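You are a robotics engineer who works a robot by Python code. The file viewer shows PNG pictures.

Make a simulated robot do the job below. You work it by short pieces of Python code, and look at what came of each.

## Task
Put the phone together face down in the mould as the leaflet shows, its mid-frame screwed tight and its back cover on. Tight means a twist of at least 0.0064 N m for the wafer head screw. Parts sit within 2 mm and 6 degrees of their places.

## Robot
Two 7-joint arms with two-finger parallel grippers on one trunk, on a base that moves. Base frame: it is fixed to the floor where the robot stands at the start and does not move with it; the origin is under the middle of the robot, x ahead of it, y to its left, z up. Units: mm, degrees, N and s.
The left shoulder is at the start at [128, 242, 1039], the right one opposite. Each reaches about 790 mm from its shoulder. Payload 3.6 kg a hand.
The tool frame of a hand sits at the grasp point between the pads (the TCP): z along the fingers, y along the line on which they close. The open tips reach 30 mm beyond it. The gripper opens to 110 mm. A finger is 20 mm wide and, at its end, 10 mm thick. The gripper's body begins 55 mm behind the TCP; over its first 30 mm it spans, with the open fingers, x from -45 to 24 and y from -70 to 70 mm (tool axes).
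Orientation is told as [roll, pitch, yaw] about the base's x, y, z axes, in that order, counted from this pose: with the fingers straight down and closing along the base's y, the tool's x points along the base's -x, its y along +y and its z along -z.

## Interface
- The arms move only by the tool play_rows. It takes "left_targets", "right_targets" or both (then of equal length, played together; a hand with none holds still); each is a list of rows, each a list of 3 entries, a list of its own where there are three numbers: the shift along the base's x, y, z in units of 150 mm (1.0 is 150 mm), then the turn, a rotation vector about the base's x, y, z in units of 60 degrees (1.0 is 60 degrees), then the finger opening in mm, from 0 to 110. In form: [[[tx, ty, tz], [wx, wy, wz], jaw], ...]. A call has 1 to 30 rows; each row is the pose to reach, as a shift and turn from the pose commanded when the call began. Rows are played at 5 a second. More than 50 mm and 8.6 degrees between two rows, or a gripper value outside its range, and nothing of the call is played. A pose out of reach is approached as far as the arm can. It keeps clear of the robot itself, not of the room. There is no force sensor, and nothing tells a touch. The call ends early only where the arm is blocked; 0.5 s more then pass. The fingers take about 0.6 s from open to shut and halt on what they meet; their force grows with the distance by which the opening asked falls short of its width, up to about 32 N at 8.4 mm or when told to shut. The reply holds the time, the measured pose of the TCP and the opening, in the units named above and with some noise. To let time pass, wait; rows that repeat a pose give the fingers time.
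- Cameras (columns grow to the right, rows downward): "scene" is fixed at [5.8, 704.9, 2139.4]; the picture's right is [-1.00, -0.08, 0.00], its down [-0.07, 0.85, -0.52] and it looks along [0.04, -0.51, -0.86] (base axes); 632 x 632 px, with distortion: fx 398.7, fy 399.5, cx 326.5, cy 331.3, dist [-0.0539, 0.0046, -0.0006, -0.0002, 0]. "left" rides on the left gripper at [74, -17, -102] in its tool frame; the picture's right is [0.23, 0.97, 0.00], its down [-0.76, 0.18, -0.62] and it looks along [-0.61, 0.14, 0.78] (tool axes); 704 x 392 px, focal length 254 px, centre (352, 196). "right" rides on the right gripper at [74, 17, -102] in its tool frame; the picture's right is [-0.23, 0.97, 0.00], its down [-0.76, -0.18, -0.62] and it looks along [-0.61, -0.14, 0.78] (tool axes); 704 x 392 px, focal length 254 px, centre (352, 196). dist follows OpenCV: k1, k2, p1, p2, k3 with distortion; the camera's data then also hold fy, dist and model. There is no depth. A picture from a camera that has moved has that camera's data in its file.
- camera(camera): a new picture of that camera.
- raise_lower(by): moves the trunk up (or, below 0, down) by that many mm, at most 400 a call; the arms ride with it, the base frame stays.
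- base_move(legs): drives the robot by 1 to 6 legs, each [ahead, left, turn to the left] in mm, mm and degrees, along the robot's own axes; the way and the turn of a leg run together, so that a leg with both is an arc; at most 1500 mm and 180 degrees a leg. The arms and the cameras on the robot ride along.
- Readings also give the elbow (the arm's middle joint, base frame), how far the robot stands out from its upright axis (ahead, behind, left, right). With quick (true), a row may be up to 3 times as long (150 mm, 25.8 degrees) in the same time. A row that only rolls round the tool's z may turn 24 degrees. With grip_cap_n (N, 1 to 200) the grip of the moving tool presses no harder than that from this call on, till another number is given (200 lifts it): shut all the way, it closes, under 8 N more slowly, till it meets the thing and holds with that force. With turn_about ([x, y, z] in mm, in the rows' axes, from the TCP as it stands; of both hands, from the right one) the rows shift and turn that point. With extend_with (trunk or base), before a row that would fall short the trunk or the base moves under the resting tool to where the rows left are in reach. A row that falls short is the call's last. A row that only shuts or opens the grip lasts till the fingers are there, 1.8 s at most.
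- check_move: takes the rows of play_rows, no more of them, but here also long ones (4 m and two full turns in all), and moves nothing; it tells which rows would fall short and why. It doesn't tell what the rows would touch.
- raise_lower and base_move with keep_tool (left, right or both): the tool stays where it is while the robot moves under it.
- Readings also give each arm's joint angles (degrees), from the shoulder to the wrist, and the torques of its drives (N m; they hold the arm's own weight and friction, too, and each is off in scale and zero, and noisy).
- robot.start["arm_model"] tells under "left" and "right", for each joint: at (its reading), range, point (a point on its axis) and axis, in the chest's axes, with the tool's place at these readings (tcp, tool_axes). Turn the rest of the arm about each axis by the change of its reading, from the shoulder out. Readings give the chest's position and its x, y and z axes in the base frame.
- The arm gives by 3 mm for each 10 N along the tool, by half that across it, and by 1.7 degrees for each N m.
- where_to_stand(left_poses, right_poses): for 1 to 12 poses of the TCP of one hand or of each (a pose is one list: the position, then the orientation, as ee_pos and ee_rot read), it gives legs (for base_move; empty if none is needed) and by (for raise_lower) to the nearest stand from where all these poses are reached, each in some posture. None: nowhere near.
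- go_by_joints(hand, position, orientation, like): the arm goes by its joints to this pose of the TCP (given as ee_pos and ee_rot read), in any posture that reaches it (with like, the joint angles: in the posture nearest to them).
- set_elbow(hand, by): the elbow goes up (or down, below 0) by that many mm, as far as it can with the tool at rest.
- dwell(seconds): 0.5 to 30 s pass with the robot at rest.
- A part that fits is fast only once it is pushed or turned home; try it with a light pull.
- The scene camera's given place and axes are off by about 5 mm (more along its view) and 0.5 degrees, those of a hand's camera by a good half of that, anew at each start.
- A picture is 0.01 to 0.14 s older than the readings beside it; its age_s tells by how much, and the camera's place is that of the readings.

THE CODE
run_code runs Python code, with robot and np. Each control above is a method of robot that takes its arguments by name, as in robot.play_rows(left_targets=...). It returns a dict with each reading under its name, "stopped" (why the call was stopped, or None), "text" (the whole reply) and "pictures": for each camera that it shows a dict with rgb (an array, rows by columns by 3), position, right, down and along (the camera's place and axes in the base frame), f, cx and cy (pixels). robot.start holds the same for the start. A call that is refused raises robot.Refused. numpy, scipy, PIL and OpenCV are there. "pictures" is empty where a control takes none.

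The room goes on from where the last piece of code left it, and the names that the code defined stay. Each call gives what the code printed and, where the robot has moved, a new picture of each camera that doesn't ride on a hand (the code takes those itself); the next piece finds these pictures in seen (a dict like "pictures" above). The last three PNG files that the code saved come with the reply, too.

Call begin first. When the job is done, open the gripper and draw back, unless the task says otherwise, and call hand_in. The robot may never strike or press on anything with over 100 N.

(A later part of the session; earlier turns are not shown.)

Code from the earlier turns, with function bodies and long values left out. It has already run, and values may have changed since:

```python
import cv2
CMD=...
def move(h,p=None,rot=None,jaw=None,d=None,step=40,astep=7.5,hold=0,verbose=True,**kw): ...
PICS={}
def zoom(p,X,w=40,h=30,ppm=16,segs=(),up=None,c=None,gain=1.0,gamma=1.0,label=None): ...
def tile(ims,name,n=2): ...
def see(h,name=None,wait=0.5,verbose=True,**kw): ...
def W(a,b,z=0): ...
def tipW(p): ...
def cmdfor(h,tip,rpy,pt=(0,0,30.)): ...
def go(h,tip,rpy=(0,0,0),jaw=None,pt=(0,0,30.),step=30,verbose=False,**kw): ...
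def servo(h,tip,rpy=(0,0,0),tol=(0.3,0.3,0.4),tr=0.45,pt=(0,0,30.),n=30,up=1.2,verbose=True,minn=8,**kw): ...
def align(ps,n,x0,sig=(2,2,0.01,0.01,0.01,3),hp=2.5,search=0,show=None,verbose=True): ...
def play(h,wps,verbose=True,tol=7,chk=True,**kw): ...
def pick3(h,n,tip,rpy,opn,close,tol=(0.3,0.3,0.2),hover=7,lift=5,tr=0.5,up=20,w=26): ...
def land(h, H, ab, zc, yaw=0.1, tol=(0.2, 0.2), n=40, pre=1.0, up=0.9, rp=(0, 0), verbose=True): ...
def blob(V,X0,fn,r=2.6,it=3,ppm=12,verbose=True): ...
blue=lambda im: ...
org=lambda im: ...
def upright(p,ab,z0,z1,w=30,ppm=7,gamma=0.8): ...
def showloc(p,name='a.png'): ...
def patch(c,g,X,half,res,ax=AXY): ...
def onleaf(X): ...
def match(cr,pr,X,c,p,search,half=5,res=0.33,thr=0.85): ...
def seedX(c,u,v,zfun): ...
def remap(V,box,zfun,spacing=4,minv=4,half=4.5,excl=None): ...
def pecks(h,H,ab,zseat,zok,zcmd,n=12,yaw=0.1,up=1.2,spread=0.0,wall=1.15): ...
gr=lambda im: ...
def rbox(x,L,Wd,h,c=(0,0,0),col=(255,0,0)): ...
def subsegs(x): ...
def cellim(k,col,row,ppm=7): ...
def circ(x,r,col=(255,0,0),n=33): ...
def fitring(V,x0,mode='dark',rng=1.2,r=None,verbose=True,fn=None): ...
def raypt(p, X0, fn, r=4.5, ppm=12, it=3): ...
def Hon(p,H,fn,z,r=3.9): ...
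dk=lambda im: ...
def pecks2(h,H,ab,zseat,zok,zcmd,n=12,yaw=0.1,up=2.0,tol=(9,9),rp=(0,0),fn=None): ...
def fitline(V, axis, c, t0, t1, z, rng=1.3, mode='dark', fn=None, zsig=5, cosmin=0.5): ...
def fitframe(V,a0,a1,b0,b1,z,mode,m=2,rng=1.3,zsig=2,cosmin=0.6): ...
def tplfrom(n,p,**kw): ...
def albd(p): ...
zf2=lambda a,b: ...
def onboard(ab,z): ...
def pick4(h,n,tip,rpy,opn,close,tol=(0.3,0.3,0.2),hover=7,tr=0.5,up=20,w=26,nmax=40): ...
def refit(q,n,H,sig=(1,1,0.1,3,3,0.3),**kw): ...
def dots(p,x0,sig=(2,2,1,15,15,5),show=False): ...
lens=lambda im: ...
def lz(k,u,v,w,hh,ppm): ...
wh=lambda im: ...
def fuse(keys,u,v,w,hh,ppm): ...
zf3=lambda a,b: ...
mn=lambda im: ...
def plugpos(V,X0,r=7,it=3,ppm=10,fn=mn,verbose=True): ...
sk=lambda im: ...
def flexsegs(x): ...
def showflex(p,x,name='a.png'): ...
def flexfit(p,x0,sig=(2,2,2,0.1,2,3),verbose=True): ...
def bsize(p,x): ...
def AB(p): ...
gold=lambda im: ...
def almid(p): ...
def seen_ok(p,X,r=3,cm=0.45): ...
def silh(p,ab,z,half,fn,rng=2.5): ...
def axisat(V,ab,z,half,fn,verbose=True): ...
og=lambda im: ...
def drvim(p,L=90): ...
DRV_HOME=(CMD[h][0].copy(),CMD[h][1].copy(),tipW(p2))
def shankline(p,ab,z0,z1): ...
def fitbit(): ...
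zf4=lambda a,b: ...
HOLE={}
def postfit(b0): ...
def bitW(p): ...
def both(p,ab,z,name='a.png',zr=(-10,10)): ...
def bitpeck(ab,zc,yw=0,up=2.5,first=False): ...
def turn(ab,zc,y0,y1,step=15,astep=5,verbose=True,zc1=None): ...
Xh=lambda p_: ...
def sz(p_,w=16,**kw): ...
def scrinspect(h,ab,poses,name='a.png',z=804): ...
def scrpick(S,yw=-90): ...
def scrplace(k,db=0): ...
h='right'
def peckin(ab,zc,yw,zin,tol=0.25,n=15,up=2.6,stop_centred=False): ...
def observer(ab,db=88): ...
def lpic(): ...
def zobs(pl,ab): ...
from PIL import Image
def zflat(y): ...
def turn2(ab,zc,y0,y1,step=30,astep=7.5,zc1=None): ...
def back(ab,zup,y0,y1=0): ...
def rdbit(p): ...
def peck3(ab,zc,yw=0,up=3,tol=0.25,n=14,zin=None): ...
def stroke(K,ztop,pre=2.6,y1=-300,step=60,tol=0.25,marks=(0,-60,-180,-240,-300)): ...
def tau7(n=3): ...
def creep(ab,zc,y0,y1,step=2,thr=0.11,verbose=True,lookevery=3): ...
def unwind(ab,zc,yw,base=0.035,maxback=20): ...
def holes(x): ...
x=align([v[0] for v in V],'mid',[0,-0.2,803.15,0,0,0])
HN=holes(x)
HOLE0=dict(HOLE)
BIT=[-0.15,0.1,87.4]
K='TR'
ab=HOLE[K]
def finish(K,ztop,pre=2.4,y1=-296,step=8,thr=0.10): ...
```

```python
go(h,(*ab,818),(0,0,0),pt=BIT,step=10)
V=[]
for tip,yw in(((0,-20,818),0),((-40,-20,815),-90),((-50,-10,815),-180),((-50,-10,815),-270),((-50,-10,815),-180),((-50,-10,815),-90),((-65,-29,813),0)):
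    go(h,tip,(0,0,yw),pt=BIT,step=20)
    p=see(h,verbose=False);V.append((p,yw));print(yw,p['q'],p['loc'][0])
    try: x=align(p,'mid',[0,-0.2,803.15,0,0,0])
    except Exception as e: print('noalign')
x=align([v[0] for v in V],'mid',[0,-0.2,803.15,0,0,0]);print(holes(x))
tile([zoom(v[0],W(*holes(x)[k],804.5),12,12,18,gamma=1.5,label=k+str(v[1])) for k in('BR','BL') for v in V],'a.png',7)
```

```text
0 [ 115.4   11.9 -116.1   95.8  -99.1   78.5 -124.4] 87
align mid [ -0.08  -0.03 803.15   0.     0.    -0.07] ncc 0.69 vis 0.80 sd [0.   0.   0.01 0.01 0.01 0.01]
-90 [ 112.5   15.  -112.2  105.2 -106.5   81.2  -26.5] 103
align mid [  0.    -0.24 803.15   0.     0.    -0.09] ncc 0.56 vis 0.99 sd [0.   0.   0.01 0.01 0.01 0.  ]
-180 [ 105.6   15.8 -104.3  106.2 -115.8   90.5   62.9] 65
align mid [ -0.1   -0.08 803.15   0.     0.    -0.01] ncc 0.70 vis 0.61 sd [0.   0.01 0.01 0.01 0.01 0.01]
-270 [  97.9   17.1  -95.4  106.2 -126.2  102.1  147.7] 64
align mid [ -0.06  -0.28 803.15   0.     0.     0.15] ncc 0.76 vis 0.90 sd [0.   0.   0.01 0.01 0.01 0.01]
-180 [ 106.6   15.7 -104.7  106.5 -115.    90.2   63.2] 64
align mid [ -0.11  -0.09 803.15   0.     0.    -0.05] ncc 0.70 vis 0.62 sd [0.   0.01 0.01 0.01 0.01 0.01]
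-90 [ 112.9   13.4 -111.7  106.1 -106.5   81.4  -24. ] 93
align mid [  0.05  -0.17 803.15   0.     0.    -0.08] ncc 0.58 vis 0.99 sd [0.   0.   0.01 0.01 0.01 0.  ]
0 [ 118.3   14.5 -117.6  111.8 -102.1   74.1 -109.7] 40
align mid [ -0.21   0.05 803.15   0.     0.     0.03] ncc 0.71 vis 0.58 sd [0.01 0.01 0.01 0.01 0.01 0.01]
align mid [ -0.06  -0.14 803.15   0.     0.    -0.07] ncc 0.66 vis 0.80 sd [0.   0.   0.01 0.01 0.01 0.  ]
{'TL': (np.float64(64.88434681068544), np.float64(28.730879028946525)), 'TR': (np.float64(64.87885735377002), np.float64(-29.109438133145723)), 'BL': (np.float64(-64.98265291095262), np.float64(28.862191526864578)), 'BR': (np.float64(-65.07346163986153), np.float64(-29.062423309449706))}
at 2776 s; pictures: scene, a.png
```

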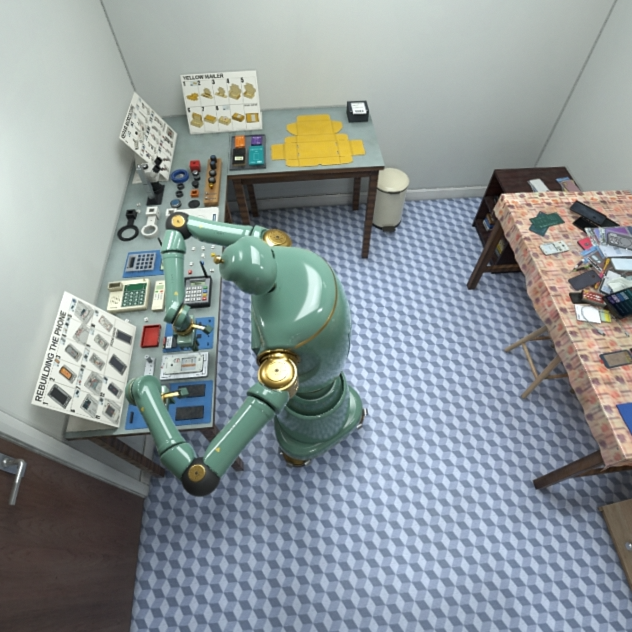

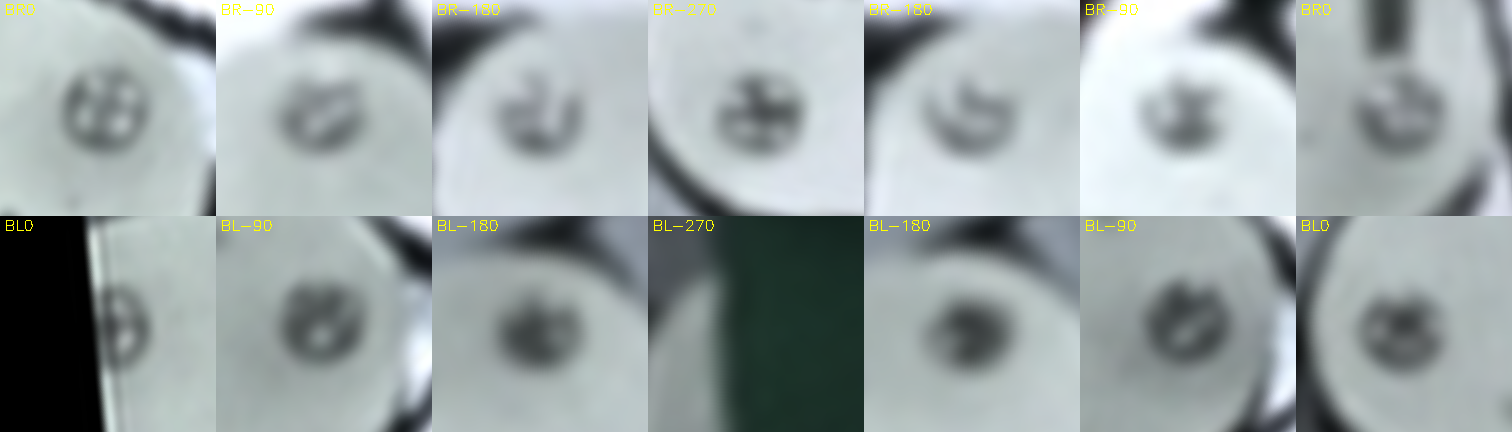

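```python
HN=holes(x)
for k in HOLE: HOLE[k]=tuple(0.7*np.array(HN[k])+0.3*np.array(HOLE0[k]))
K='BR';ab=HOLE[K]
p=servo(h,np.array([*ab,807.5]),(0,0,0),tol=(0.4,0.4,0.6),tr=0.6,pt=BIT)
for zc in(805.2,804.4,804.0,803.6): p,w=bitpeck(ab,zc,0,up=2.5)
MK=(0,-90,-180,-270)
z=stroke(K,804.85,pre=2.0,marks=MK,tol=0.3)
z=stroke(K,804.55,pre=2.2,marks=MK,tol=0.3)
```

```text
servo right tries 3 ok True at [-65.04 -29.03 807.5 ] err [ 0.09  0.11 -0.  ] rot [-0.14  0.25  0.05] gap 13.5 n 40 sd [0.07 0.07 0.1 ]
  bit off [0.14 0.34] z 804.95 cmd 805.20 rpy [-0.09  0.27  0.04] gap 13.5 n 40
  bit off [ 0.01 -0.58] z 804.68 cmd 804.40 rpy [-0.12  0.18  0.02] gap 13.5 n 40
  bit off [-0.46 -0.04] z 804.52 cmd 804.00 rpy [-0.17  0.17  0.02] gap 13.5 n 40
  bit off [-0.25 -0.26] z 804.57 cmd 803.60 rpy [-0.14  0.33  0.01] gap 13.5 n 40
 pecks -0.85,0.21 z804.52 r805.60 | -0.66,-0.04 z804.50 r805.60 | -0.24,0.30 z804.52 r805.60 | -0.39,0.43 z804.58 r805.60 | -0.27,-0.18 z804.60 r805.50 | -0.01,0.05 z804.40 r805.30
stroke BR start 804.40 cmd 802.85 
       0 off 0.04,0.10 z 804.41 rel 1.04 read 805.30 tau7 0.09 q7 -109 gap 13.5 n 40
     -90 off 0.05,0.18 z 804.21 rel 1.34 read 803.80 tau7 0.02 q7 -21 gap 13.5 n 104
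    -180 off 0.45,0.02 z 804.68 rel 1.44 read 804.40 tau7 -0.02 q7 64 gap 13.5 n 62
    -270 off 0.39,0.04 z 803.82 rel 0.40 read 804.30 tau7 0.02 q7 148 gap 13.5 n 72
 pecks -0.54,0.68 z804.15 r804.10 | -0.35,-0.07 z804.27 r804.70 | -0.27,-0.79 z804.25 r804.30 | -0.33,-0.47 z804.05 r803.60
stroke BR start 804.05 cmd 802.35 
       0 off -0.28,-0.38 z 803.96 rel 0.59 read 803.50 tau7 0.04 q7 -109 gap 13.5 n 40
     -90 off -0.18,0.40 z 804.39 rel 1.52 read 804.70 tau7 -0.04 q7 -21 gap 13.5 n 103
    -180 off 0.92,0.20 z 804.30 rel 1.06 read 804.80 tau7 0.00 q7 65 gap 13.5 n 67
    -270 off 1.03,-0.05 z 803.35 rel -0.07 read 804.60 tau7 0.00 q7 148 gap 13.5 n 72
at 2840 s; pictures: scene
```

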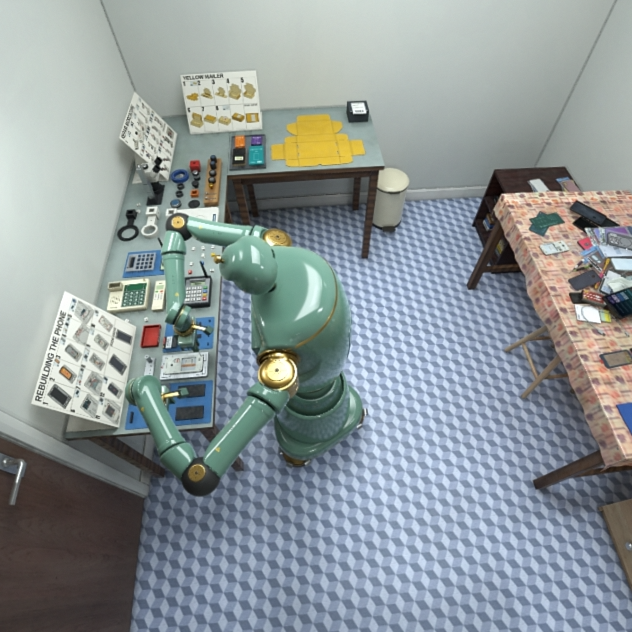

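```python
for zt in(803.95,803.65,803.35): z=stroke(K,zt,pre=2.3,tol=0.3,marks=MK)
hit=finish(K,803.05,y1=-270)
```

```text
pecks 0.43,-0.01 z803.93 r804.70 | 0.28,-0.23 z803.99 r804.70 | -0.47,0.34 z803.82 r804.60 | 0.28,-0.45 z804.02 r803.30 | 0.09,-0.01 z803.83 r803.10
stroke BR start 803.83 cmd 801.65 
       0 off 0.01,0.14 z 803.74 rel 0.37 read 803.60 tau7 0.02 q7 -108 gap 13.5 n 40
     -90 off -0.05,0.38 z 803.89 rel 1.02 read 803.50 tau7 0.02 q7 -21 gap 13.5 n 102
    -180 off 0.51,0.12 z 804.14 rel 0.90 read 803.50 tau7 0.06 q7 65 gap 13.5 n 68
    -270 off 0.47,-0.05 z 803.12 rel -0.30 read 804.10 tau7 0.03 q7 147 gap 13.5 n 75
 pecks -0.25,-0.65 z803.50 r804.00 | -0.06,0.16 z803.53 r803.10
stroke BR start 803.53 cmd 801.35 
       0 off -0.00,0.18 z 803.40 rel 0.03 read 802.90 tau7 0.02 q7 -109 gap 13.5 n 40
     -90 off 0.07,0.45 z 803.77 rel 0.90 read 802.90 tau7 -0.01 q7 -21 gap 13.5 n 101
    -180 off 0.58,0.32 z 803.72 rel 0.48 read 802.80 tau7 -0.01 q7 64 gap 13.5 n 63
    -270 off 0.57,-0.07 z 802.77 rel -0.65 read 802.80 tau7 0.03 q7 147 gap 13.5 n 73
 pecks 0.06,0.30 z803.30 r803.50 | 0.12,-0.40 z803.41 r803.70 | 0.13,0.05 z803.36 r803.70
stroke BR start 803.36 cmd 801.05 
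       0 off 0.06,0.10 z 803.12 rel -0.25 read 803.60 tau7 0.05 q7 -109 gap 13.5 n 40
     -90 off 0.07,0.23 z 803.45 rel 0.58 read 803.50 tau7 -0.02 q7 -21 gap 13.5 n 105
    -180 off 0.63,0.22 z 803.57 rel 0.33 read 803.50 tau7 0.02 q7 64 gap 13.5 n 64
    -270 off 0.61,0.05 z 801.87 rel -1.55 read 802.40 tau7 -0.02 q7 147 gap 13.5 n 73
 pecks -0.14,0.08 z802.51 r802.40
finish BR cmd 800.65 -24:(0.02) |  -32[-0.20,0.29 rel -1.12 g13.5] |  -64[-0.07,0.37 rel -0.91 g13.5] | -96:(0.04) -96[0.10,0.40 rel -0.35 g13.5] | -104:(0.03) | -120:(0.03) | -128:(0.02) -128[0.26,0.18 rel -0.75 g13.5] |  -160[0.48,0.21 rel -0.75 g13.5] |  -192[0.55,0.01 rel -0.55 g13.5] | -208:(0.01) |  -224[0.53,-0.17 rel -1.04 g13.5] |  -256[0.51,0.13 rel -2.04 g13.5] no
at 2959 s; pictures: scene
```

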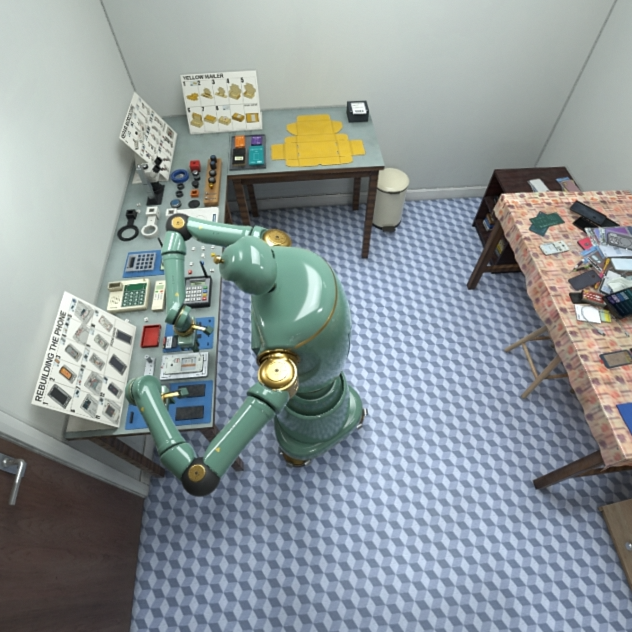

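```python
hit=finish(K,802.78,y1=-270)
```

```text
pecks -0.03,0.06 z802.08 r802.50
finish BR cmd 800.38 -24:(0.05) |  -32[-0.23,0.46 rel -1.58 g13.5] |  -64[0.00,0.42 rel -1.20 g13.5] |  -96[0.02,0.45 rel -0.92 g13.5] | -112:(0.02) |  -128[0.12,0.29 rel -1.09 g13.5] | -136:(0.03) |  -160[0.27,0.44 rel -0.81 g13.5] | -168:(0.02) |  -192[0.40,0.19 rel -0.90 g13.5] | -208:(0.04) | -224:(0.08) -224[0.38,-0.15 rel -1.34 g13.5] | -227:(0.08) | -230:(0.13)(0.11) -230[0.34,-0.05 rel -1.73 g13.5] HIT
unwind  -227:0.07 -224:0.08 -221:0.03
at 3020 s; pictures: scene
```

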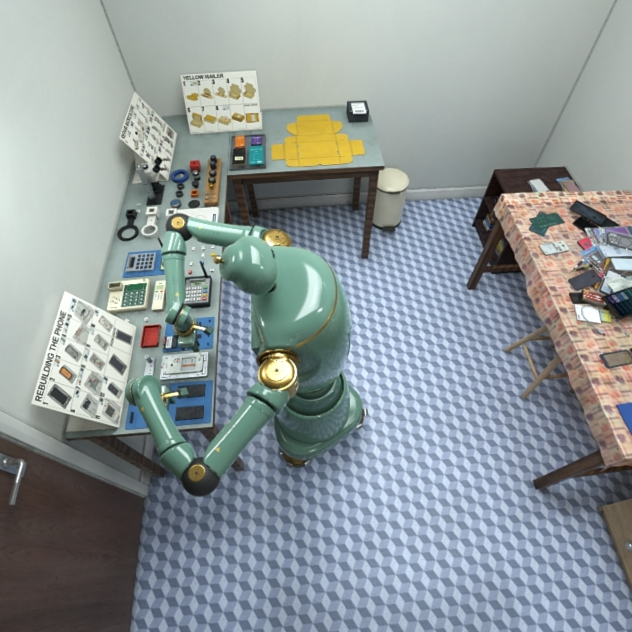

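```python
go(h,(*ab,813),(0,0,0),pt=BIT,step=10)
V=[]
for tip,yw in(((-50,10,815),-90),((-50,10,815),-180),((-55,15,815),-90)):
    go(h,tip,(0,0,yw),pt=BIT,step=20)
    p=see(h,verbose=False);V.append((p,yw));x=align(p,'mid',[0,-0.2,803.15,0,0,0])
x=align([v[0] for v in V],'mid',[0,-0.2,803.15,0,0,0]);HN=holes(x);print(HN,HOLE)
K='BL';ab=HOLE[K]=tuple(0.5*np.array(HN[K])+0.5*np.array(HOLE[K]))
go(h,(*ab,812),(0,0,0),pt=BIT,step=20)
p=servo(h,np.array([*ab,807.5]),(0,0,0),tol=(0.4,0.4,0.6),tr=0.6,pt=BIT);V.append((p,0));print(p['q'])
for zc in(805.2,804.4,804.0,803.6): p,w=bitpeck(ab,zc,0,up=2.5)
V.append((p,0))
tile([zoom(v[0],W(*ab,804.5),12,12,24,gamma=1.2,label=str(v[1])) for v in V],'a.png',5)
```

```text
align mid [  0.13  -0.11 803.15   0.     0.    -0.19] ncc 0.61 vis 0.95 sd [0.   0.   0.01 0.01 0.01 0.01]
align mid [ -0.13  -0.21 803.15   0.     0.    -0.13] ncc 0.68 vis 0.56 sd [0.   0.01 0.01 0.01 0.01 0.01]
align mid [  0.18  -0.07 803.15   0.     0.    -0.19] ncc 0.59 vis 0.93 sd [0.   0.   0.01 0.01 0.01 0.01]
align mid [  0.06  -0.13 803.15   0.     0.    -0.14] ncc 0.62 vis 0.95 sd [0.   0.   0.01 0.01 0.01 0.  ]
{'TL': (np.float64(65.04285602014352), np.float64(28.664364796372805)), 'TR': (np.float64(64.96546325854467), np.float64(-29.175900848816035)), 'BL': (np.float64(-64.82388011513073), np.float64(28.957119374652734)), 'BR': (np.float64(-64.98669687616672), np.float64(-28.96733781626907))} {'TL': (np.float64(64.79276091698881), np.float64(28.74440030963065)), 'TR': (np.float64(64.82775783716977), np.float64(-29.095873462897785)), 'BL': (np.float64(-65.07422467069378), np.float64(28.784809952912234)), 'BR': (np.float64(-65.12448794715856), np.float64(-29.139821145763705))}
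servo right tries 2 ok True at [-65.08  29.18 807.08] err [-0.13  0.31 -0.42] rot [-0.28  0.23 -0.21] gap 13.5 n 55 sd [0.07 0.07 0.09]
[ 115.1    4.8 -114.7  103.  -101.5   76.3 -108.4]
  bit off [-0.71 -0.27] z 805.37 cmd 805.20 rpy [-0.24  0.28 -0.21] gap 13.5 n 53
  bit off [-1.35  0.14] z 804.60 cmd 804.40 rpy [-0.23  0.27 -0.21] gap 13.5 n 49
  bit off [-0.35 -0.01] z 804.49 cmd 804.00 rpy [-0.2   0.26 -0.22] gap 13.5 n 53
  bit off [-0.42 -0.42] z 804.42 cmd 803.60 rpy [-0.29  0.19 -0.22] gap 13.5 n 53
at 3042 s; pictures: scene, a.png
```

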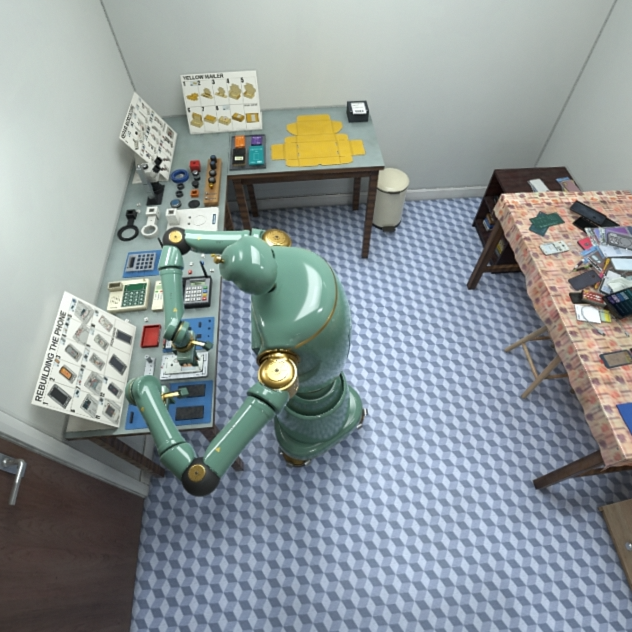

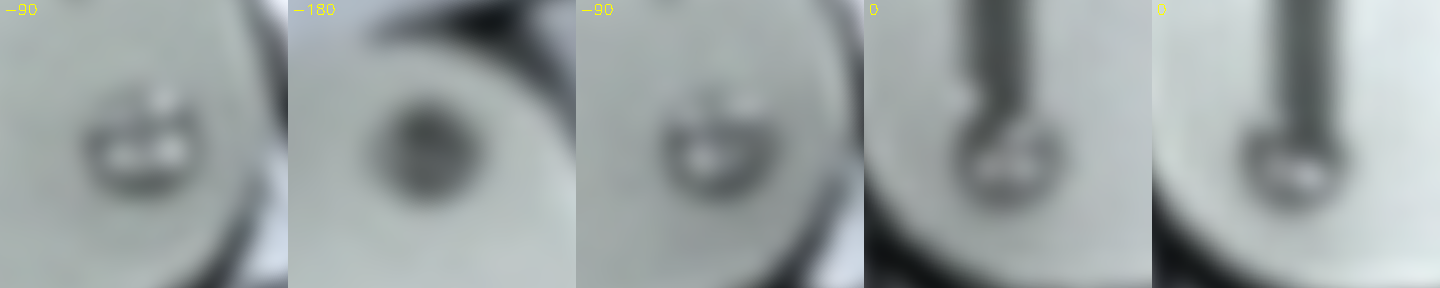

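```python
for zt,pre in((804.45,1.8),(804.17,2.2),(803.88,2.3),(803.6,2.3),(803.3,2.3)): z=stroke(K,zt,pre=pre,tol=0.3,marks=MK)
hit=finish(K,803.0,y1=-270)
```

```text
pecks -0.05,-0.02 z804.31 r804.10
stroke BL start 804.31 cmd 802.65 
       0 off -0.01,-0.11 z 804.22 rel 0.85 read 804.00 tau7 -0.02 q7 -108 gap 13.5 n 54
     -90 off -0.00,0.21 z 804.28 rel 1.41 read 804.10 tau7 0.07 q7 -20 gap 13.5 n 57
    -180 off 0.45,-0.07 z 804.30 rel 1.06 read 804.20 tau7 0.06 q7 66 gap 13.5 n 68
    -270 off 0.19,-0.34 z 803.99 rel 0.57 read 804.10 tau7 0.01 q7 149 gap 13.5 n 42
 pecks -0.22,-0.71 z804.01 r804.50 | -0.46,-0.24 z804.09 r804.60 | -0.18,-0.19 z803.95 r804.40
stroke BL start 803.95 cmd 801.97 
       0 off -0.21,-0.20 z 803.95 rel 0.58 read 804.40 tau7 -0.03 q7 -108 gap 13.5 n 53
     -90 off 0.07,0.44 z 804.00 rel 1.13 read 805.20 tau7 0.04 q7 -20 gap 13.5 n 55
    -180 off 0.39,0.01 z 803.89 rel 0.65 read 804.00 tau7 0.01 q7 67 gap 13.5 n 73
    -270 off 0.11,-0.33 z 803.85 rel 0.43 read 804.00 tau7 0.07 q7 149 gap 13.5 n 39
 pecks -0.51,0.46 z803.74 r805.20 | -0.60,-0.27 z803.78 r804.10 | -1.04,0.18 z803.68 r804.00 | -0.39,0.18 z803.79 r804.10 | 0.22,-0.48 z803.84 r803.30 | 0.17,-0.18 z803.72 r803.20
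stroke BL start 803.72 cmd 801.58 
       0 off 0.26,0.03 z 803.60 rel 0.23 read 803.10 tau7 0.02 q7 -109 gap 13.5 n 54
     -90 off -0.08,-0.04 z 803.94 rel 1.07 read 804.30 tau7 0.04 q7 -20 gap 13.5 n 50
    -180 off 0.50,-0.07 z 803.76 rel 0.52 read 804.20 tau7 0.02 q7 66 gap 13.5 n 66
    -270 off 0.36,-0.30 z 803.18 rel -0.24 read 804.10 tau7 0.05 q7 149 gap 13.5 n 38
 pecks 0.49,-0.58 z803.55 r804.50 | -0.53,-0.29 z803.49 r803.30 | -0.38,0.22 z803.52 r803.70 | 0.11,-0.37 z803.53 r804.60 | 0.69,-0.05 z803.57 r804.60 | 0.36,-0.69 z803.54 r804.60 | -0.09,-0.05 z803.57 r804.60
walked off
stroke BL start 803.57 cmd 801.30 
       0 off -0.13,-0.04 z 803.59 rel 0.22 read 804.60 tau7 0.02 q7 -109 gap 13.5 n 53
     -90 off 0.66,0.85 z 803.55 rel 0.68 read 802.60 tau7 -0.04 q7 -20 gap 13.5 n 48
    -180 off 1.99,1.06 z 803.49 rel 0.25 read 802.40 tau7 0.05 q7 66 gap 13.5 n 69
 pecks 0.07,0.67 z803.35 r804.80 | -0.26,-0.06 z803.33 r804.80
stroke BL start 803.33 cmd 801.00 
       0 off -0.26,-0.10 z 803.23 rel -0.14 read 803.90 tau7 0.11 q7 -108 gap 13.5 n 51
     -90 off -0.02,0.56 z 803.40 rel 0.53 read 803.90 tau7 0.03 q7 -20 gap 13.5 n 52
    -180 off 0.74,0.19 z 803.19 rel -0.05 read 802.60 tau7 0.02 q7 66 gap 13.5 n 66
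    -270 off 0.95,0.19 z 802.92 rel -0.50 read 803.60 tau7 -0.03 q7 149 gap 13.5 n 39
 pecks -0.19,0.11 z802.98 r803.50 | 0.30,0.53 z803.01 r802.50 | 0.53,0.03 z802.97 r803.30 | 0.36,0.18 z803.05 r803.30 | 0.55,-0.17 z803.08 r803.30 | 0.60,0.16 z803.13 r803.40 | 0.11,-0.46 z803.11 r803.40 | 0.02,-0.04 z803.01 r803.30
finish BL cmd 800.60 -32:(0.01) -32[0.07,0.15 rel -0.66 g13.5] | -40:(0.02) |  -64[-0.39,0.53 rel -0.15 g13.5] | -96:(0.01) -96[0.04,0.51 rel 0.12 g13.5] | -120:(0.04) |  -128[-0.06,0.18 rel -0.05 g13.5] |  -160[0.14,0.15 rel -0.81 g13.5] |  -192[0.29,0.15 rel -0.30 g13.5] | -200:(0.03) | -216:(0.01) |  -224[0.24,-0.12 rel -0.98 g13.5] | -256:(0.02) -256[0.03,-0.48 rel -0.73 g13.5] no
at 3221 s; pictures: scene
```

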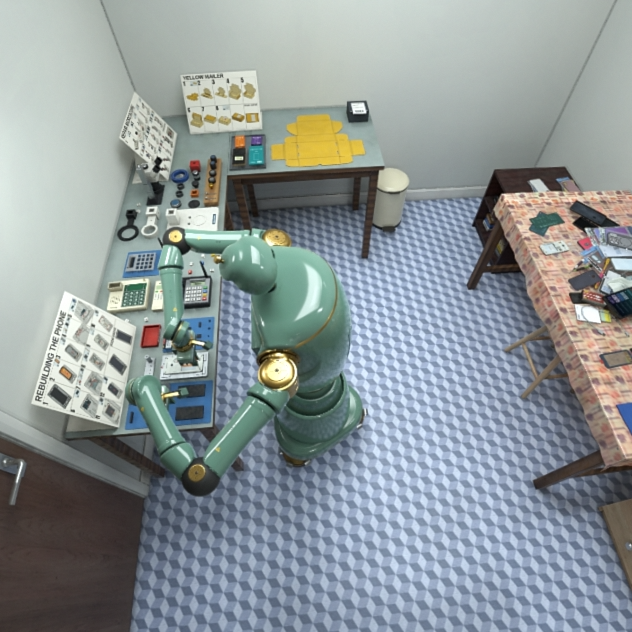

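```python
hit=finish(K,802.75,y1=-270)
if not hit: hit=finish(K,802.5,y1=-270)
```

```text
pecks -0.81,0.33 z802.83 r803.30 | 0.04,-0.39 z802.71 r803.40 | -0.30,0.21 z802.86 r803.50 | -0.21,0.54 z802.90 r802.80 | 0.58,0.83 z802.83 r802.90 | -0.71,-0.07 z802.81 r802.60 | -0.69,0.01 z802.77 r802.60 | 0.04,-0.64 z802.76 r801.40 | 0.43,-0.15 z802.71 r801.30 | 0.14,0.38 z802.86 r802.60 | 0.06,-0.27 z802.81 r802.30 | -0.04,0.12 z802.77 r802.20
finish BL cmd 800.35 -32:(0.01) -32[0.00,0.33 rel -1.00 g13.5] | -64:(0.03) -64[-0.02,0.48 rel -0.53 g13.5] | -88:(0.03) |  -96[-0.08,0.37 rel -0.44 g13.5] | -128:(0.04) -128[-0.09,0.39 rel -0.22 g13.5] |  -160[0.25,0.09 rel -0.96 g13.5] | -192:(0.03) -192[0.58,0.09 rel -0.39 g13.5] | -216:(0.02) |  -224[0.58,-0.20 rel -0.99 g13.5] | -232:(0.02) |  -256[0.21,-0.43 rel -0.98 g13.5] | -272:(0.02) no
 pecks -0.78,0.03 z802.32 r802.30 | -0.26,0.15 z802.29 r802.30 | 0.17,-0.64 z802.54 r802.20 | -0.26,-0.13 z802.50 r803.00 | -0.58,0.21 z802.48 r803.00 | -0.33,0.09 z802.35 r802.90 | -0.32,0.10 z802.29 r802.80 | 0.11,-0.36 z802.48 r803.10 | 0.12,0.00 z802.46 r803.00
finish BL cmd 800.10 -32:(0.04) -32[-0.15,1.08 rel -1.17 g13.5] | -48:(0.03) | -56:(0.07) | -59:(0.01) -59[-0.07,1.42 rel -0.69 g13.5] | -75:(0.06) | -91:(0.02) -91[0.15,1.24 rel -0.39 g13.5] | -115:(0.05) | -123:(0.02) -123[0.86,1.37 rel 0.18 g13.5] walked no
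at 3336 s; pictures: scene
```

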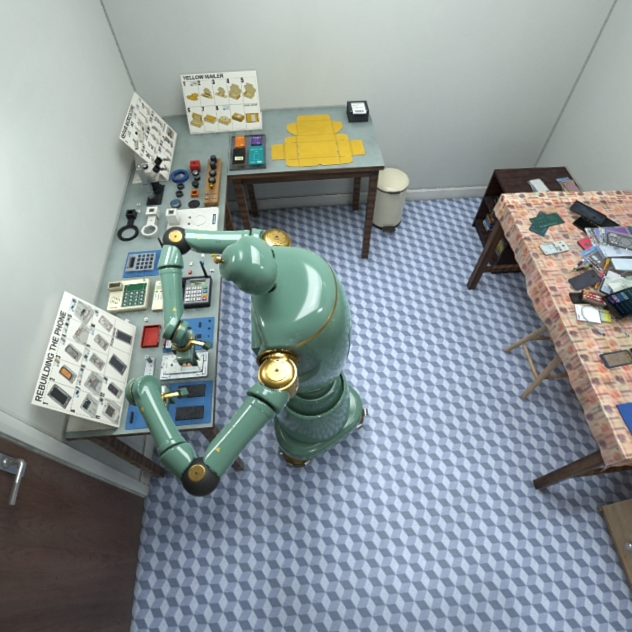

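```python
hit=finish(K,802.45,y1=-130,step=5)
```

```text
pecks -0.41,0.13 z802.35 r803.30 | 0.19,-0.57 z802.56 r802.90 | -1.00,0.07 z802.53 r803.20 | -0.32,-0.18 z802.51 r803.20 | -0.29,0.26 z802.30 r802.40 | 0.52,0.41 z802.49 r802.80 | -0.09,-0.34 z802.61 r802.60 | -0.83,-0.20 z802.47 r803.20 | -0.06,-0.11 z802.50 r800.80
finish BL cmd 800.05 -15:(0.05) | -20:(0.02) -20[0.56,0.85 rel -1.21 g13.5] | -25:(0.02) | -30:(0.02) | -35:(0.06) |  -40[0.41,1.10 rel -1.04 g13.5] |  -60[0.26,1.33 rel -0.80 g13.5] |  -80[0.71,1.76 rel -0.76 g13.5] walked no
at 3375 s; pictures: scene
```

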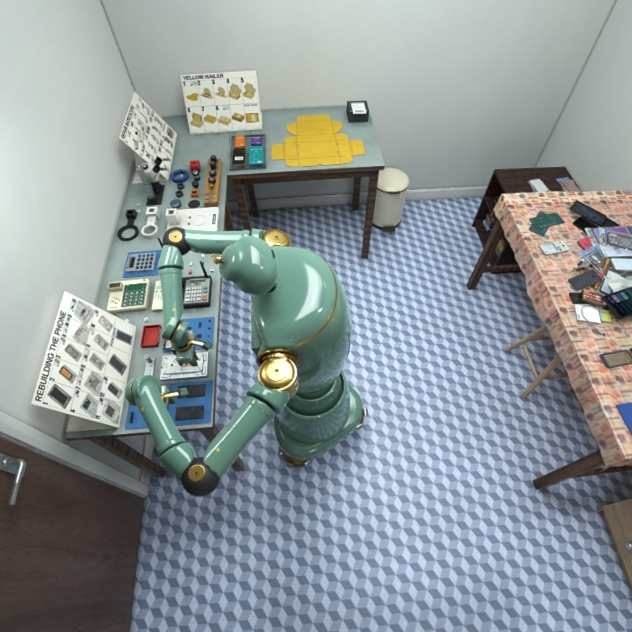

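```python
def finish2(K,ztop,pre=2.2,y0=0,y1=-200,step=5,thr=0.10,d0=(0,0)):
    ab=np.array(HOLE[K]);p,w=peck3(ab,ztop-1.5,yw=y0,tol=0.3,zin=ztop-0.5,up=3.5,n=20);zc=ztop-pre;j=CMD[h][2];s=[];hit=False;yw=y0;near=False;d=np.array(d0,float)
    while yw>y1:
        yw-=(3 if near else step)
        r=play(h,[(*cmdfor(h,(*(ab+d),zc),(0,0,yw),pt=BIT),j)],verbose=False,chk=False)
        p=see(h,verbose=False);w=bitW(p);t=(r[h+'_joint torques'][6]+p['tau'][6])/2;e=w[:2]-ab
        txt='%d[%.2f,%.2f z %.2f] %.2f'%(yw,*e,w[2],t)
        if t>0.06:
            t=tau7(4);txt+='(%.2f)'%t;hit=t>thr;near=t>0.065
            if hit: t=tau7(6);txt+='(%.2f)'%t;hit=t>thr
        s.append(txt)
        if hit or np.linalg.norm(e)>1.7: break
        if np.linalg.norm(e)>0.35: d=np.clip(d-0.45*e,-1.5,1.5)
    print('finish',K,'cmd %.2f'%zc,'d',d,'\n'+' | '.join(s),'HIT' if hit else 'no')
    if hit: yw=unwind(ab+d,zc,yw,base=0.045,maxback=15)
    back(ab,807.5,yw)
    return hit
hit=finish2(K,802.45,d0=(-0.2,-0.4))
```

```text
pecks 0.39,0.05 z802.57 r803.00 | 0.17,0.13 z802.48 r801.90
finish BL cmd 800.25 d [ 0.53 -1.5 ] 
-5[0.00,0.04 z 802.31] 0.00 | -10[-0.11,-0.31 z 802.24] 0.08(0.02) | -15[0.33,0.19 z 802.12] 0.07(0.02) | -20[0.22,0.33 z 802.08] 0.04 | -25[-0.39,0.22 z 802.09] 0.03 | -30[-0.50,0.17 z 802.04] 0.06 | -35[-0.29,0.31 z 802.12] 0.04 | -40[-0.12,0.23 z 801.68] 0.07(0.02) | -45[0.01,0.14 z 801.63] 0.01 | -50[-0.10,0.25 z 801.64] -0.01 | -55[-0.13,0.58 z 801.67] 0.07(0.09) | -58[-0.12,0.59 z 801.73] 0.14(0.06) | -63[-0.31,0.33 z 801.89] 0.13(0.10) | -66[-0.43,0.33 z 801.94] 0.12(0.12)(0.09) | -69[-0.26,0.32 z 801.94] 0.15(0.12)(0.11) HIT
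unwind  -66:0.14 -63:0.07 -60:0.08 -57:0.03
at 3435 s; pictures: scene
```

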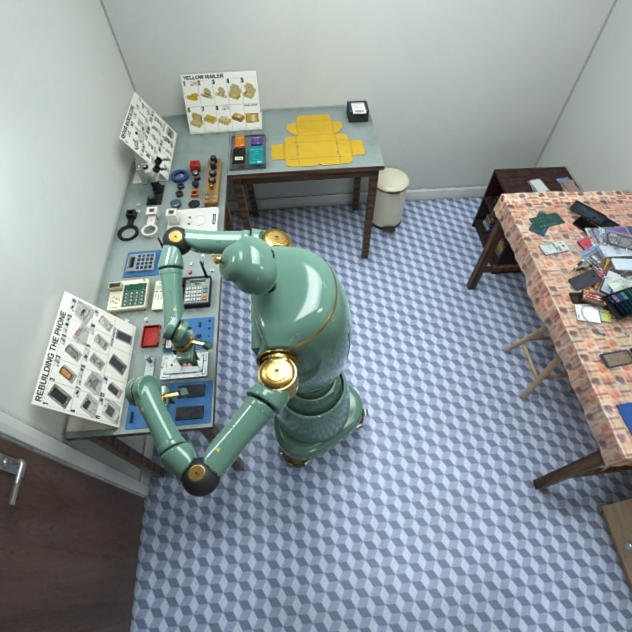

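```python
go(h,(*ab,820),(0,0,0),pt=BIT,step=10)
go(h,(20,-10,845),(0,0,-20),pt=BIT,step=25)
go(h,(134.6,-31.9,845),(0,0,-33),pt=BIT,step=25)
print(DRV_HOME)
p=servo(h,np.array([134.6,-31.9,831]),(0,0,-33),tol=(0.4,0.4,0.8),tr=0.6,pt=BIT)
tile([zoom(p,W(134.6,-31.9,827.5),30,30,20,gamma=0.9,segs=[circ((134.6,-31.9),3,827.5)] if False else ()),upright(p,(134.6,-31.9),812,842,w=30,ppm=20)],'a.png')
Image.fromarray(p['rgb']).resize((1408,784),Image.LANCZOS).save('c.png')
```

```text
(array([733.48,  77.5 , 875.36]), array([[-0.92,  0.39,  0.01],
       [ 0.39,  0.92, -0.01],
       [-0.01, -0.  , -1.  ]]), (array([133.89, -31.78, 845.39]), array([ -0.25,  -0.69, -32.76])))
servo right tries 2 ok True at [134.21 -32.15 831.33] err [-0.39 -0.25  0.33] rot [0.03 0.49 0.18] gap 13.5 n 100 sd [0.07 0.08 0.06]
at 3441 s; pictures: scene, a.png, c.png
```

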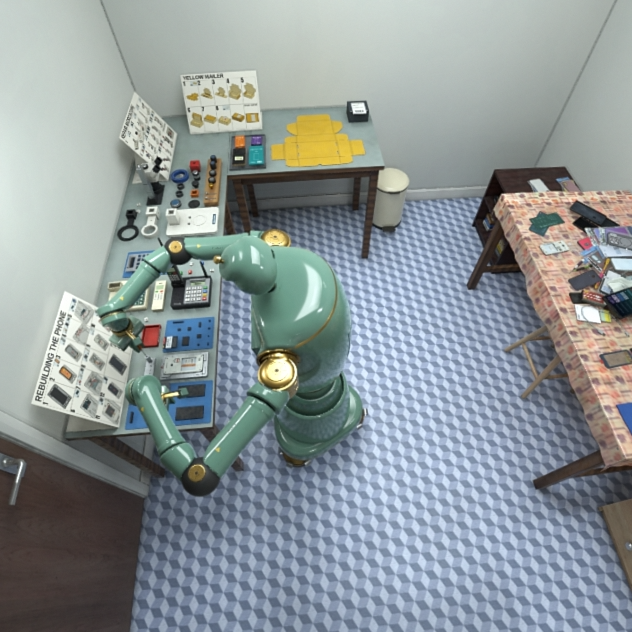

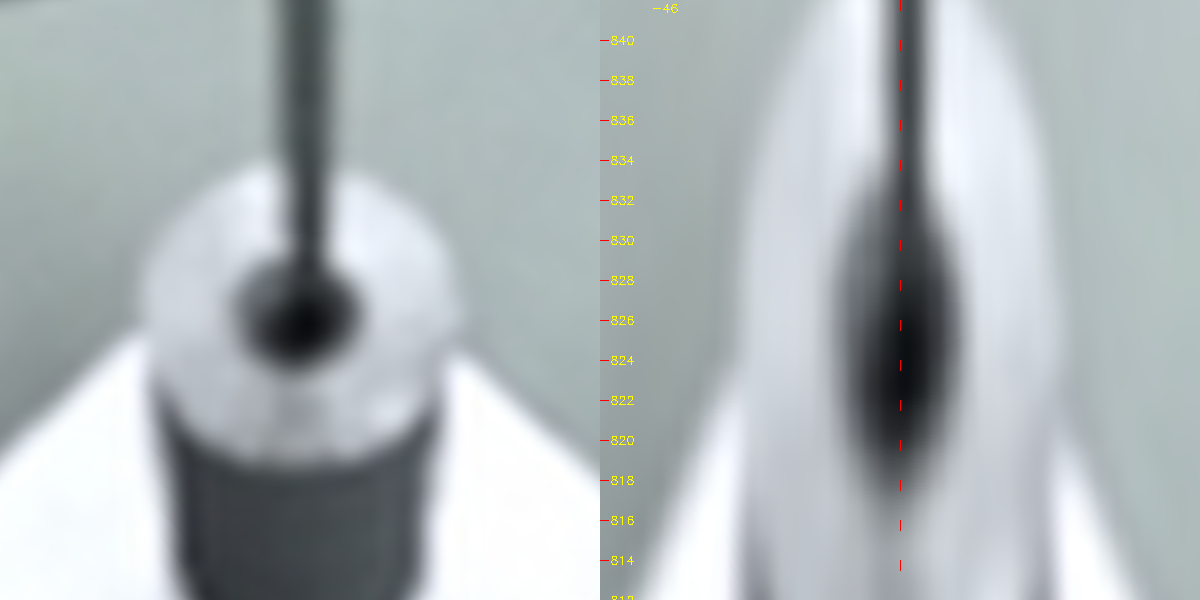

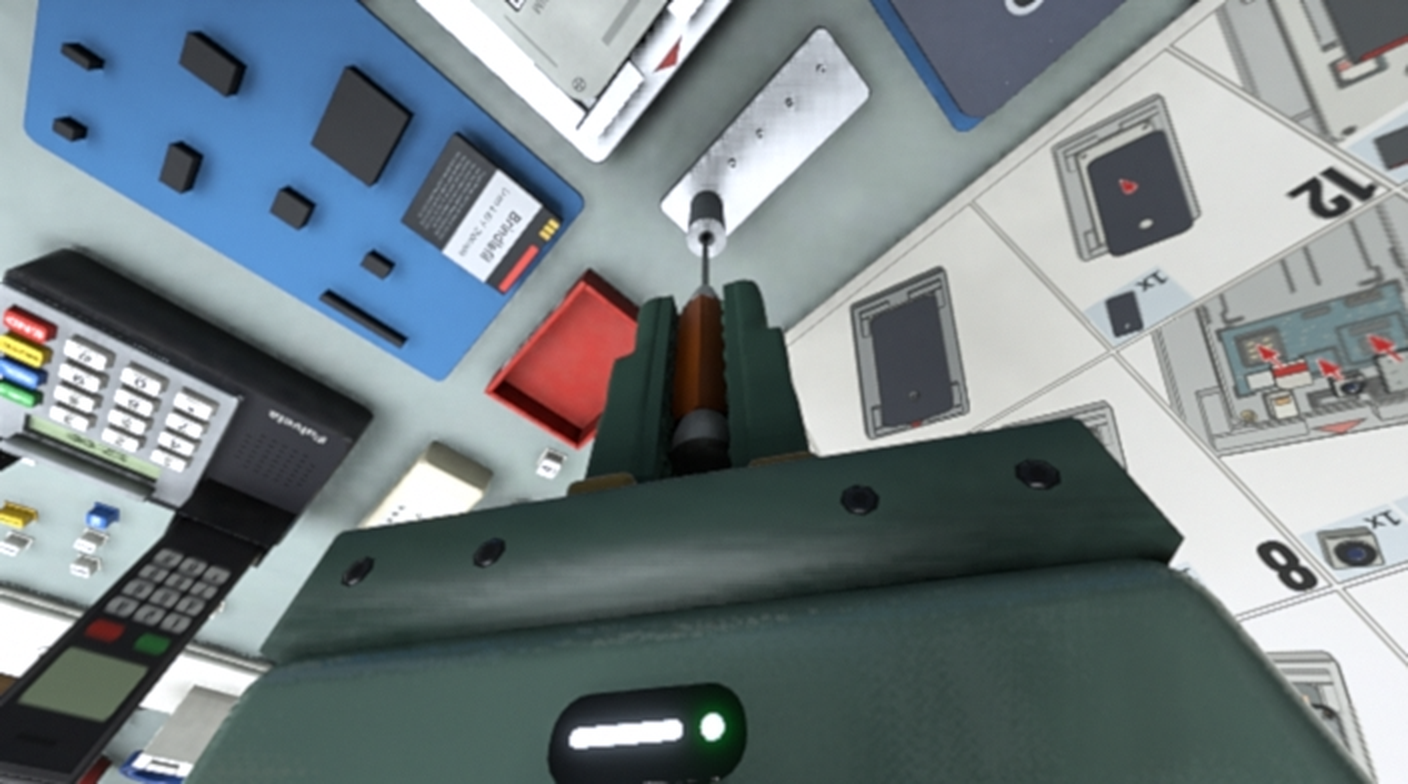

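```python
for z in(826,822,815,805,795,790,788.3):
    go(h,(134.4,-31.85,z),(0,0,-33),pt=BIT,step=3);p=see(h,verbose=False);w=bitW(p);print(z,w,tipW(p)[1],p['gap'],p['loc'][0])
    if w[2]-z>1.6: print('blocked');break
Image.fromarray(p['rgb']).resize((1408,784),Image.LANCZOS).save('c.png')
```

```text
826 [134.68 -31.51 825.67] [  0.06   0.07 -33.32] 13.5 97
822 [134.64 -32.13 821.73] [  0.07   0.05 -33.33] 13.5 93
815 [134.59 -31.29 814.04] [  0.02   0.09 -33.35] 13.5 90
805 [134.85 -31.33 804.88] [ -0.06   0.22 -33.34] 13.5 82
795 [134.23 -32.09 794.49] [  0.07   0.13 -33.34] 13.5 80
790 [134.35 -32.22 789.36] [  0.1    0.14 -33.33] 13.5 81
788.3 [134.74 -31.92 787.72] [  0.11   0.19 -33.31] 13.5 81
at 3451 s; pictures: scene, c.png
```

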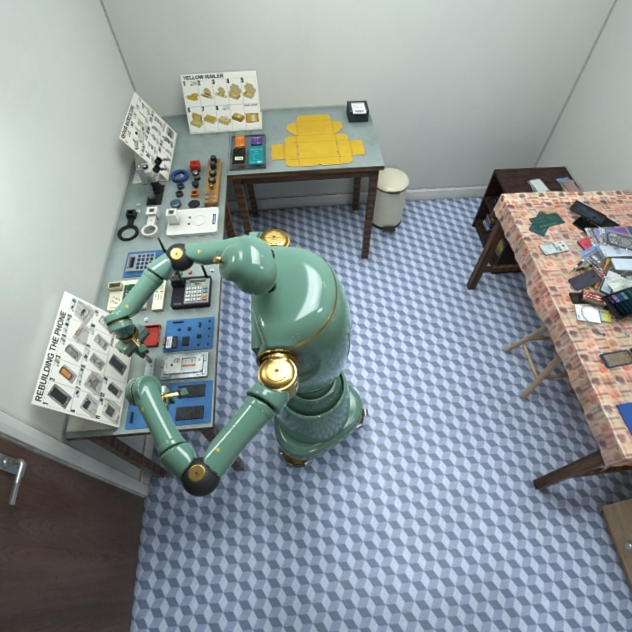

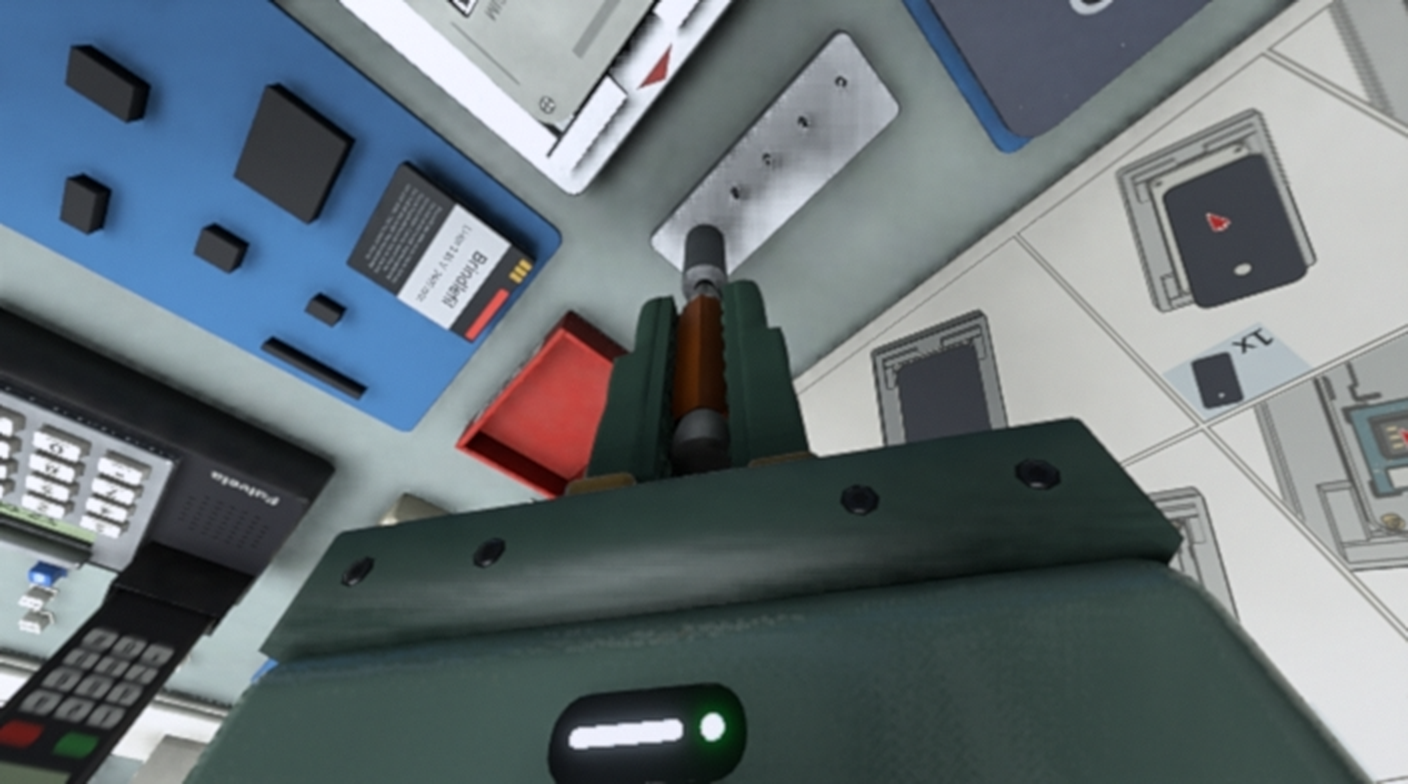

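```python
for j in(17,24,45): move(h,jaw=j,verbose=False,hold=2)
p1=see(h)
go(h,(134.3,-31.8,880),(0,0,-33),step=10);p2=see(h)
go(h,(134.3,-31.8,930),(0,0,-33),step=15)
go(h,(64,-107,930),(0,0,-60),step=25);p3=see(h)
tile([cv2.resize(q['rgb'],None,fx=1,fy=1) for q in(p1,p2,p3)],'a.png',2)
```

```text
see tip [134.23 -32.58 845.24] rpy [  0.03   0.26 -33.31] | read [135.12 -32.   846.4 ] gap 45.1 | n 78 e 0.21 [0.05 0.06 0.04]
see tip [134.48 -30.98 879.29] rpy [  0.01   0.2  -33.33] | read [134.16 -31.12 878.8 ] gap 45.1 | n 94 e 0.24 [0.07 0.07 0.05]
see tip [  62.75 -105.92  930.79] rpy [  0.22   0.25 -59.93] | read [  62.43 -107.03  930.3 ] gap 45.1 | n 103 e 0.22 [0.06 0.07 0.13]
at 3459 s; pictures: scene, a.png
```

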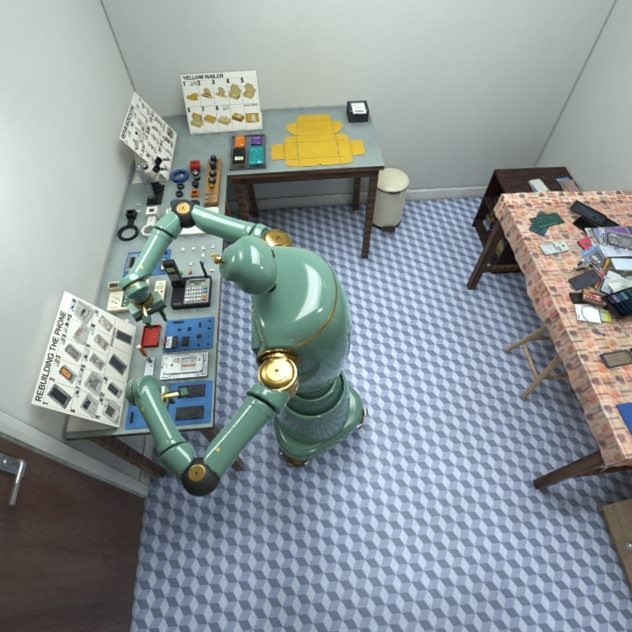

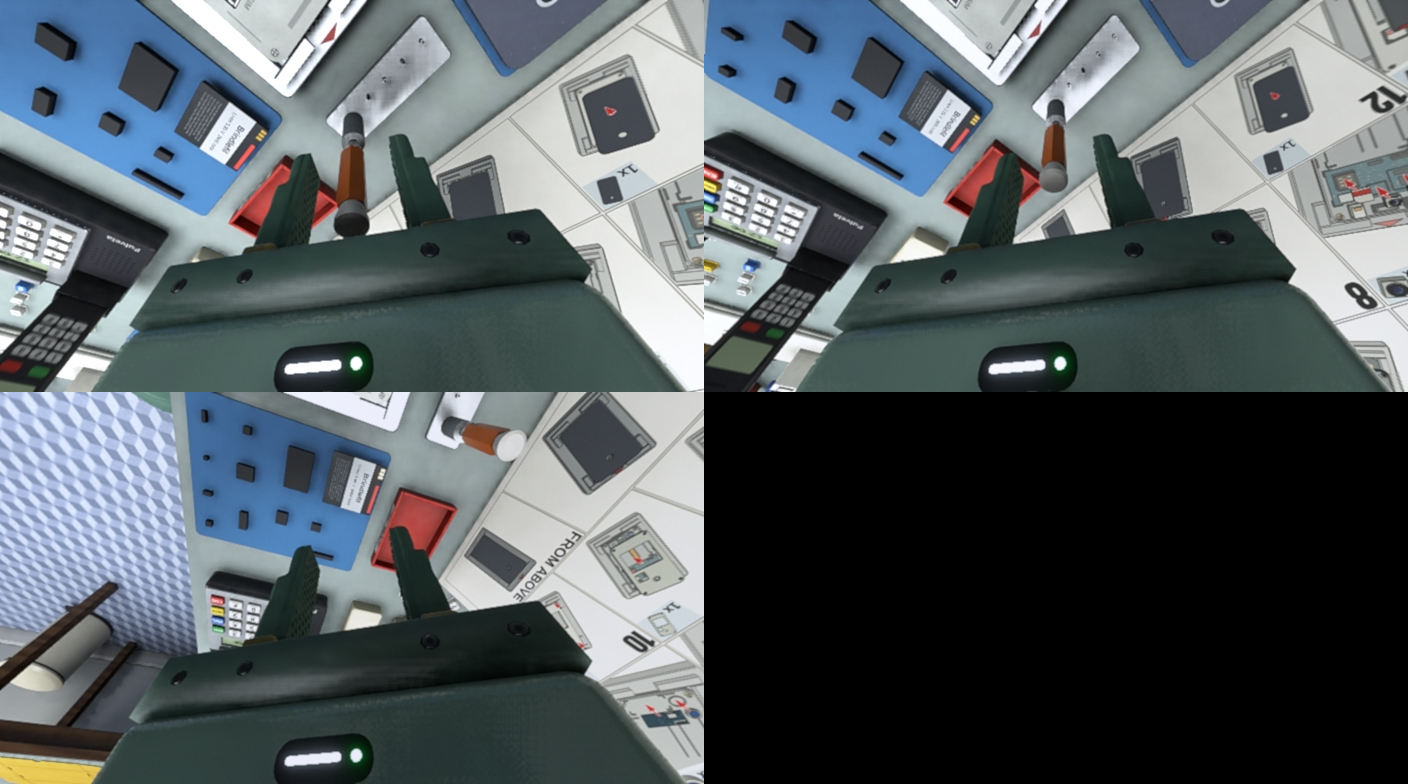

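```python
print(list(PICS))
def bestcell(col,row):
    sc=[]
    for k,q in PICS.items():
        if 'hand' not in q: continue
        try: im=cellim(k,col,row,2)
        except Exception as e: continue
        g=im.astype(float).mean(-1);sc.append(((g>60).mean(),np.abs(cv2.Laplacian(cv2.GaussianBlur(g,(0,0),0.7),cv2.CV_64F)).mean(),k))
    sc=[s for s in sc if s[0]>0.8];sc.sort(key=lambda s:-s[1]);return [s[2] for s in sc[:3]]
ims=[]
for col,row in((2,2),(3,2),(0,2),(1,2)):
    b=bestcell(col,row);print(col,row,b)
    if b: ims.append(cellim(b[0],col,row,7))
tile(ims,'a.png',2)
```

```text
['lf0', 'lf1', 'lfa', 's3', 's7', 's6', 's8', 's11', 'a', 's5', 's4', 's9', 's10', 's13', 'r1', 'l1', 'l2', 'cl0', 'cl1', 'cl2', 'cl3', 'cl4', 'cl5', 'cl6', 'cl7', 'cl8', 'cl9', 'cl10', 'cl11', 'cl12', 'cl13', 'cr0', 'cr1', 'cr2', 'cr3', 'cr4', 'cr5', 'cr6', 'cr7', 'cr8', 'cr9', 'cr10', 'cr11', 'cr12', 'cr13', 'cr14', 'cr15', 'cr16', 'fgr110', 'fgl110', 'fgr90', 'fgl90', 'fgr70', 'fgl70', 'fgr50', 'fgl50', 'fgr30', 'fgl30', 'fgr15', 'fgl15', 'fgr6', 'fgl6', 'fgr0', 'fgl0', 'sl0', 'sl1', 'sl2', 'sl3', 'sl4', 'sl5', 'sl6', 'sl7', 'sl8', 'sl9', 'sl10', 'sr0', 'sr1', 'sr2', 'sr3', 'sr4', 'sr5', 'sr6', 'sr7', 'sr8', 'sr9', 'sr10', 'sr11', 'tr0', 'tr1', 'tr2', 'tr3', 'tr4', 'tr5', 'tr6', 'tr7', 'ul0', 'ul1', 'ul2', 'g_disp0', 'g_disp1', 'g_disp2', 'm1', 'g_chas0', 'g_chas1', 'g_chas2', 'g_jack0', 'g_jack1', 'g_jack2', 'g_fcam0', 'g_fcam1', 'g_fcam2', 'g_ear0', 'g_ear1', 'g_ear2', 'g_sub0', 'g_sub1', 'g_sub2', 'g_motor0', 'g_motor1', 'g_motor2', 'g_board0', 'g_board1', 'g_board2', 'g_sim0', 'g_sim1', 'g_sim2', 'g_shield0', 'g_shield1', 'g_shield2', 'g_rcam0', 'g_rcam1', 'g_rcam2', 'g_spk0', 'g_spk1', 'g_spk2', 'g_flex0', 'g_flex1', 'g_flex2', 'g_mid0', 'g_mid1', 'g_mid2', 'g_drv0', 'g_drv1',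 'g_drv2', 'g_s0', 'g_s1', 'g_s2']
2 2 ['g_mid2', 'g_mid0', 'cl13']
3 2 ['sl7', 'sl0', 'sr3']
0 2 ['ul2', 'sl4', 'sr3']
1 2 ['sl5', 'g_drv1', 'g_drv0']
at 3459 s; pictures: a.png
```

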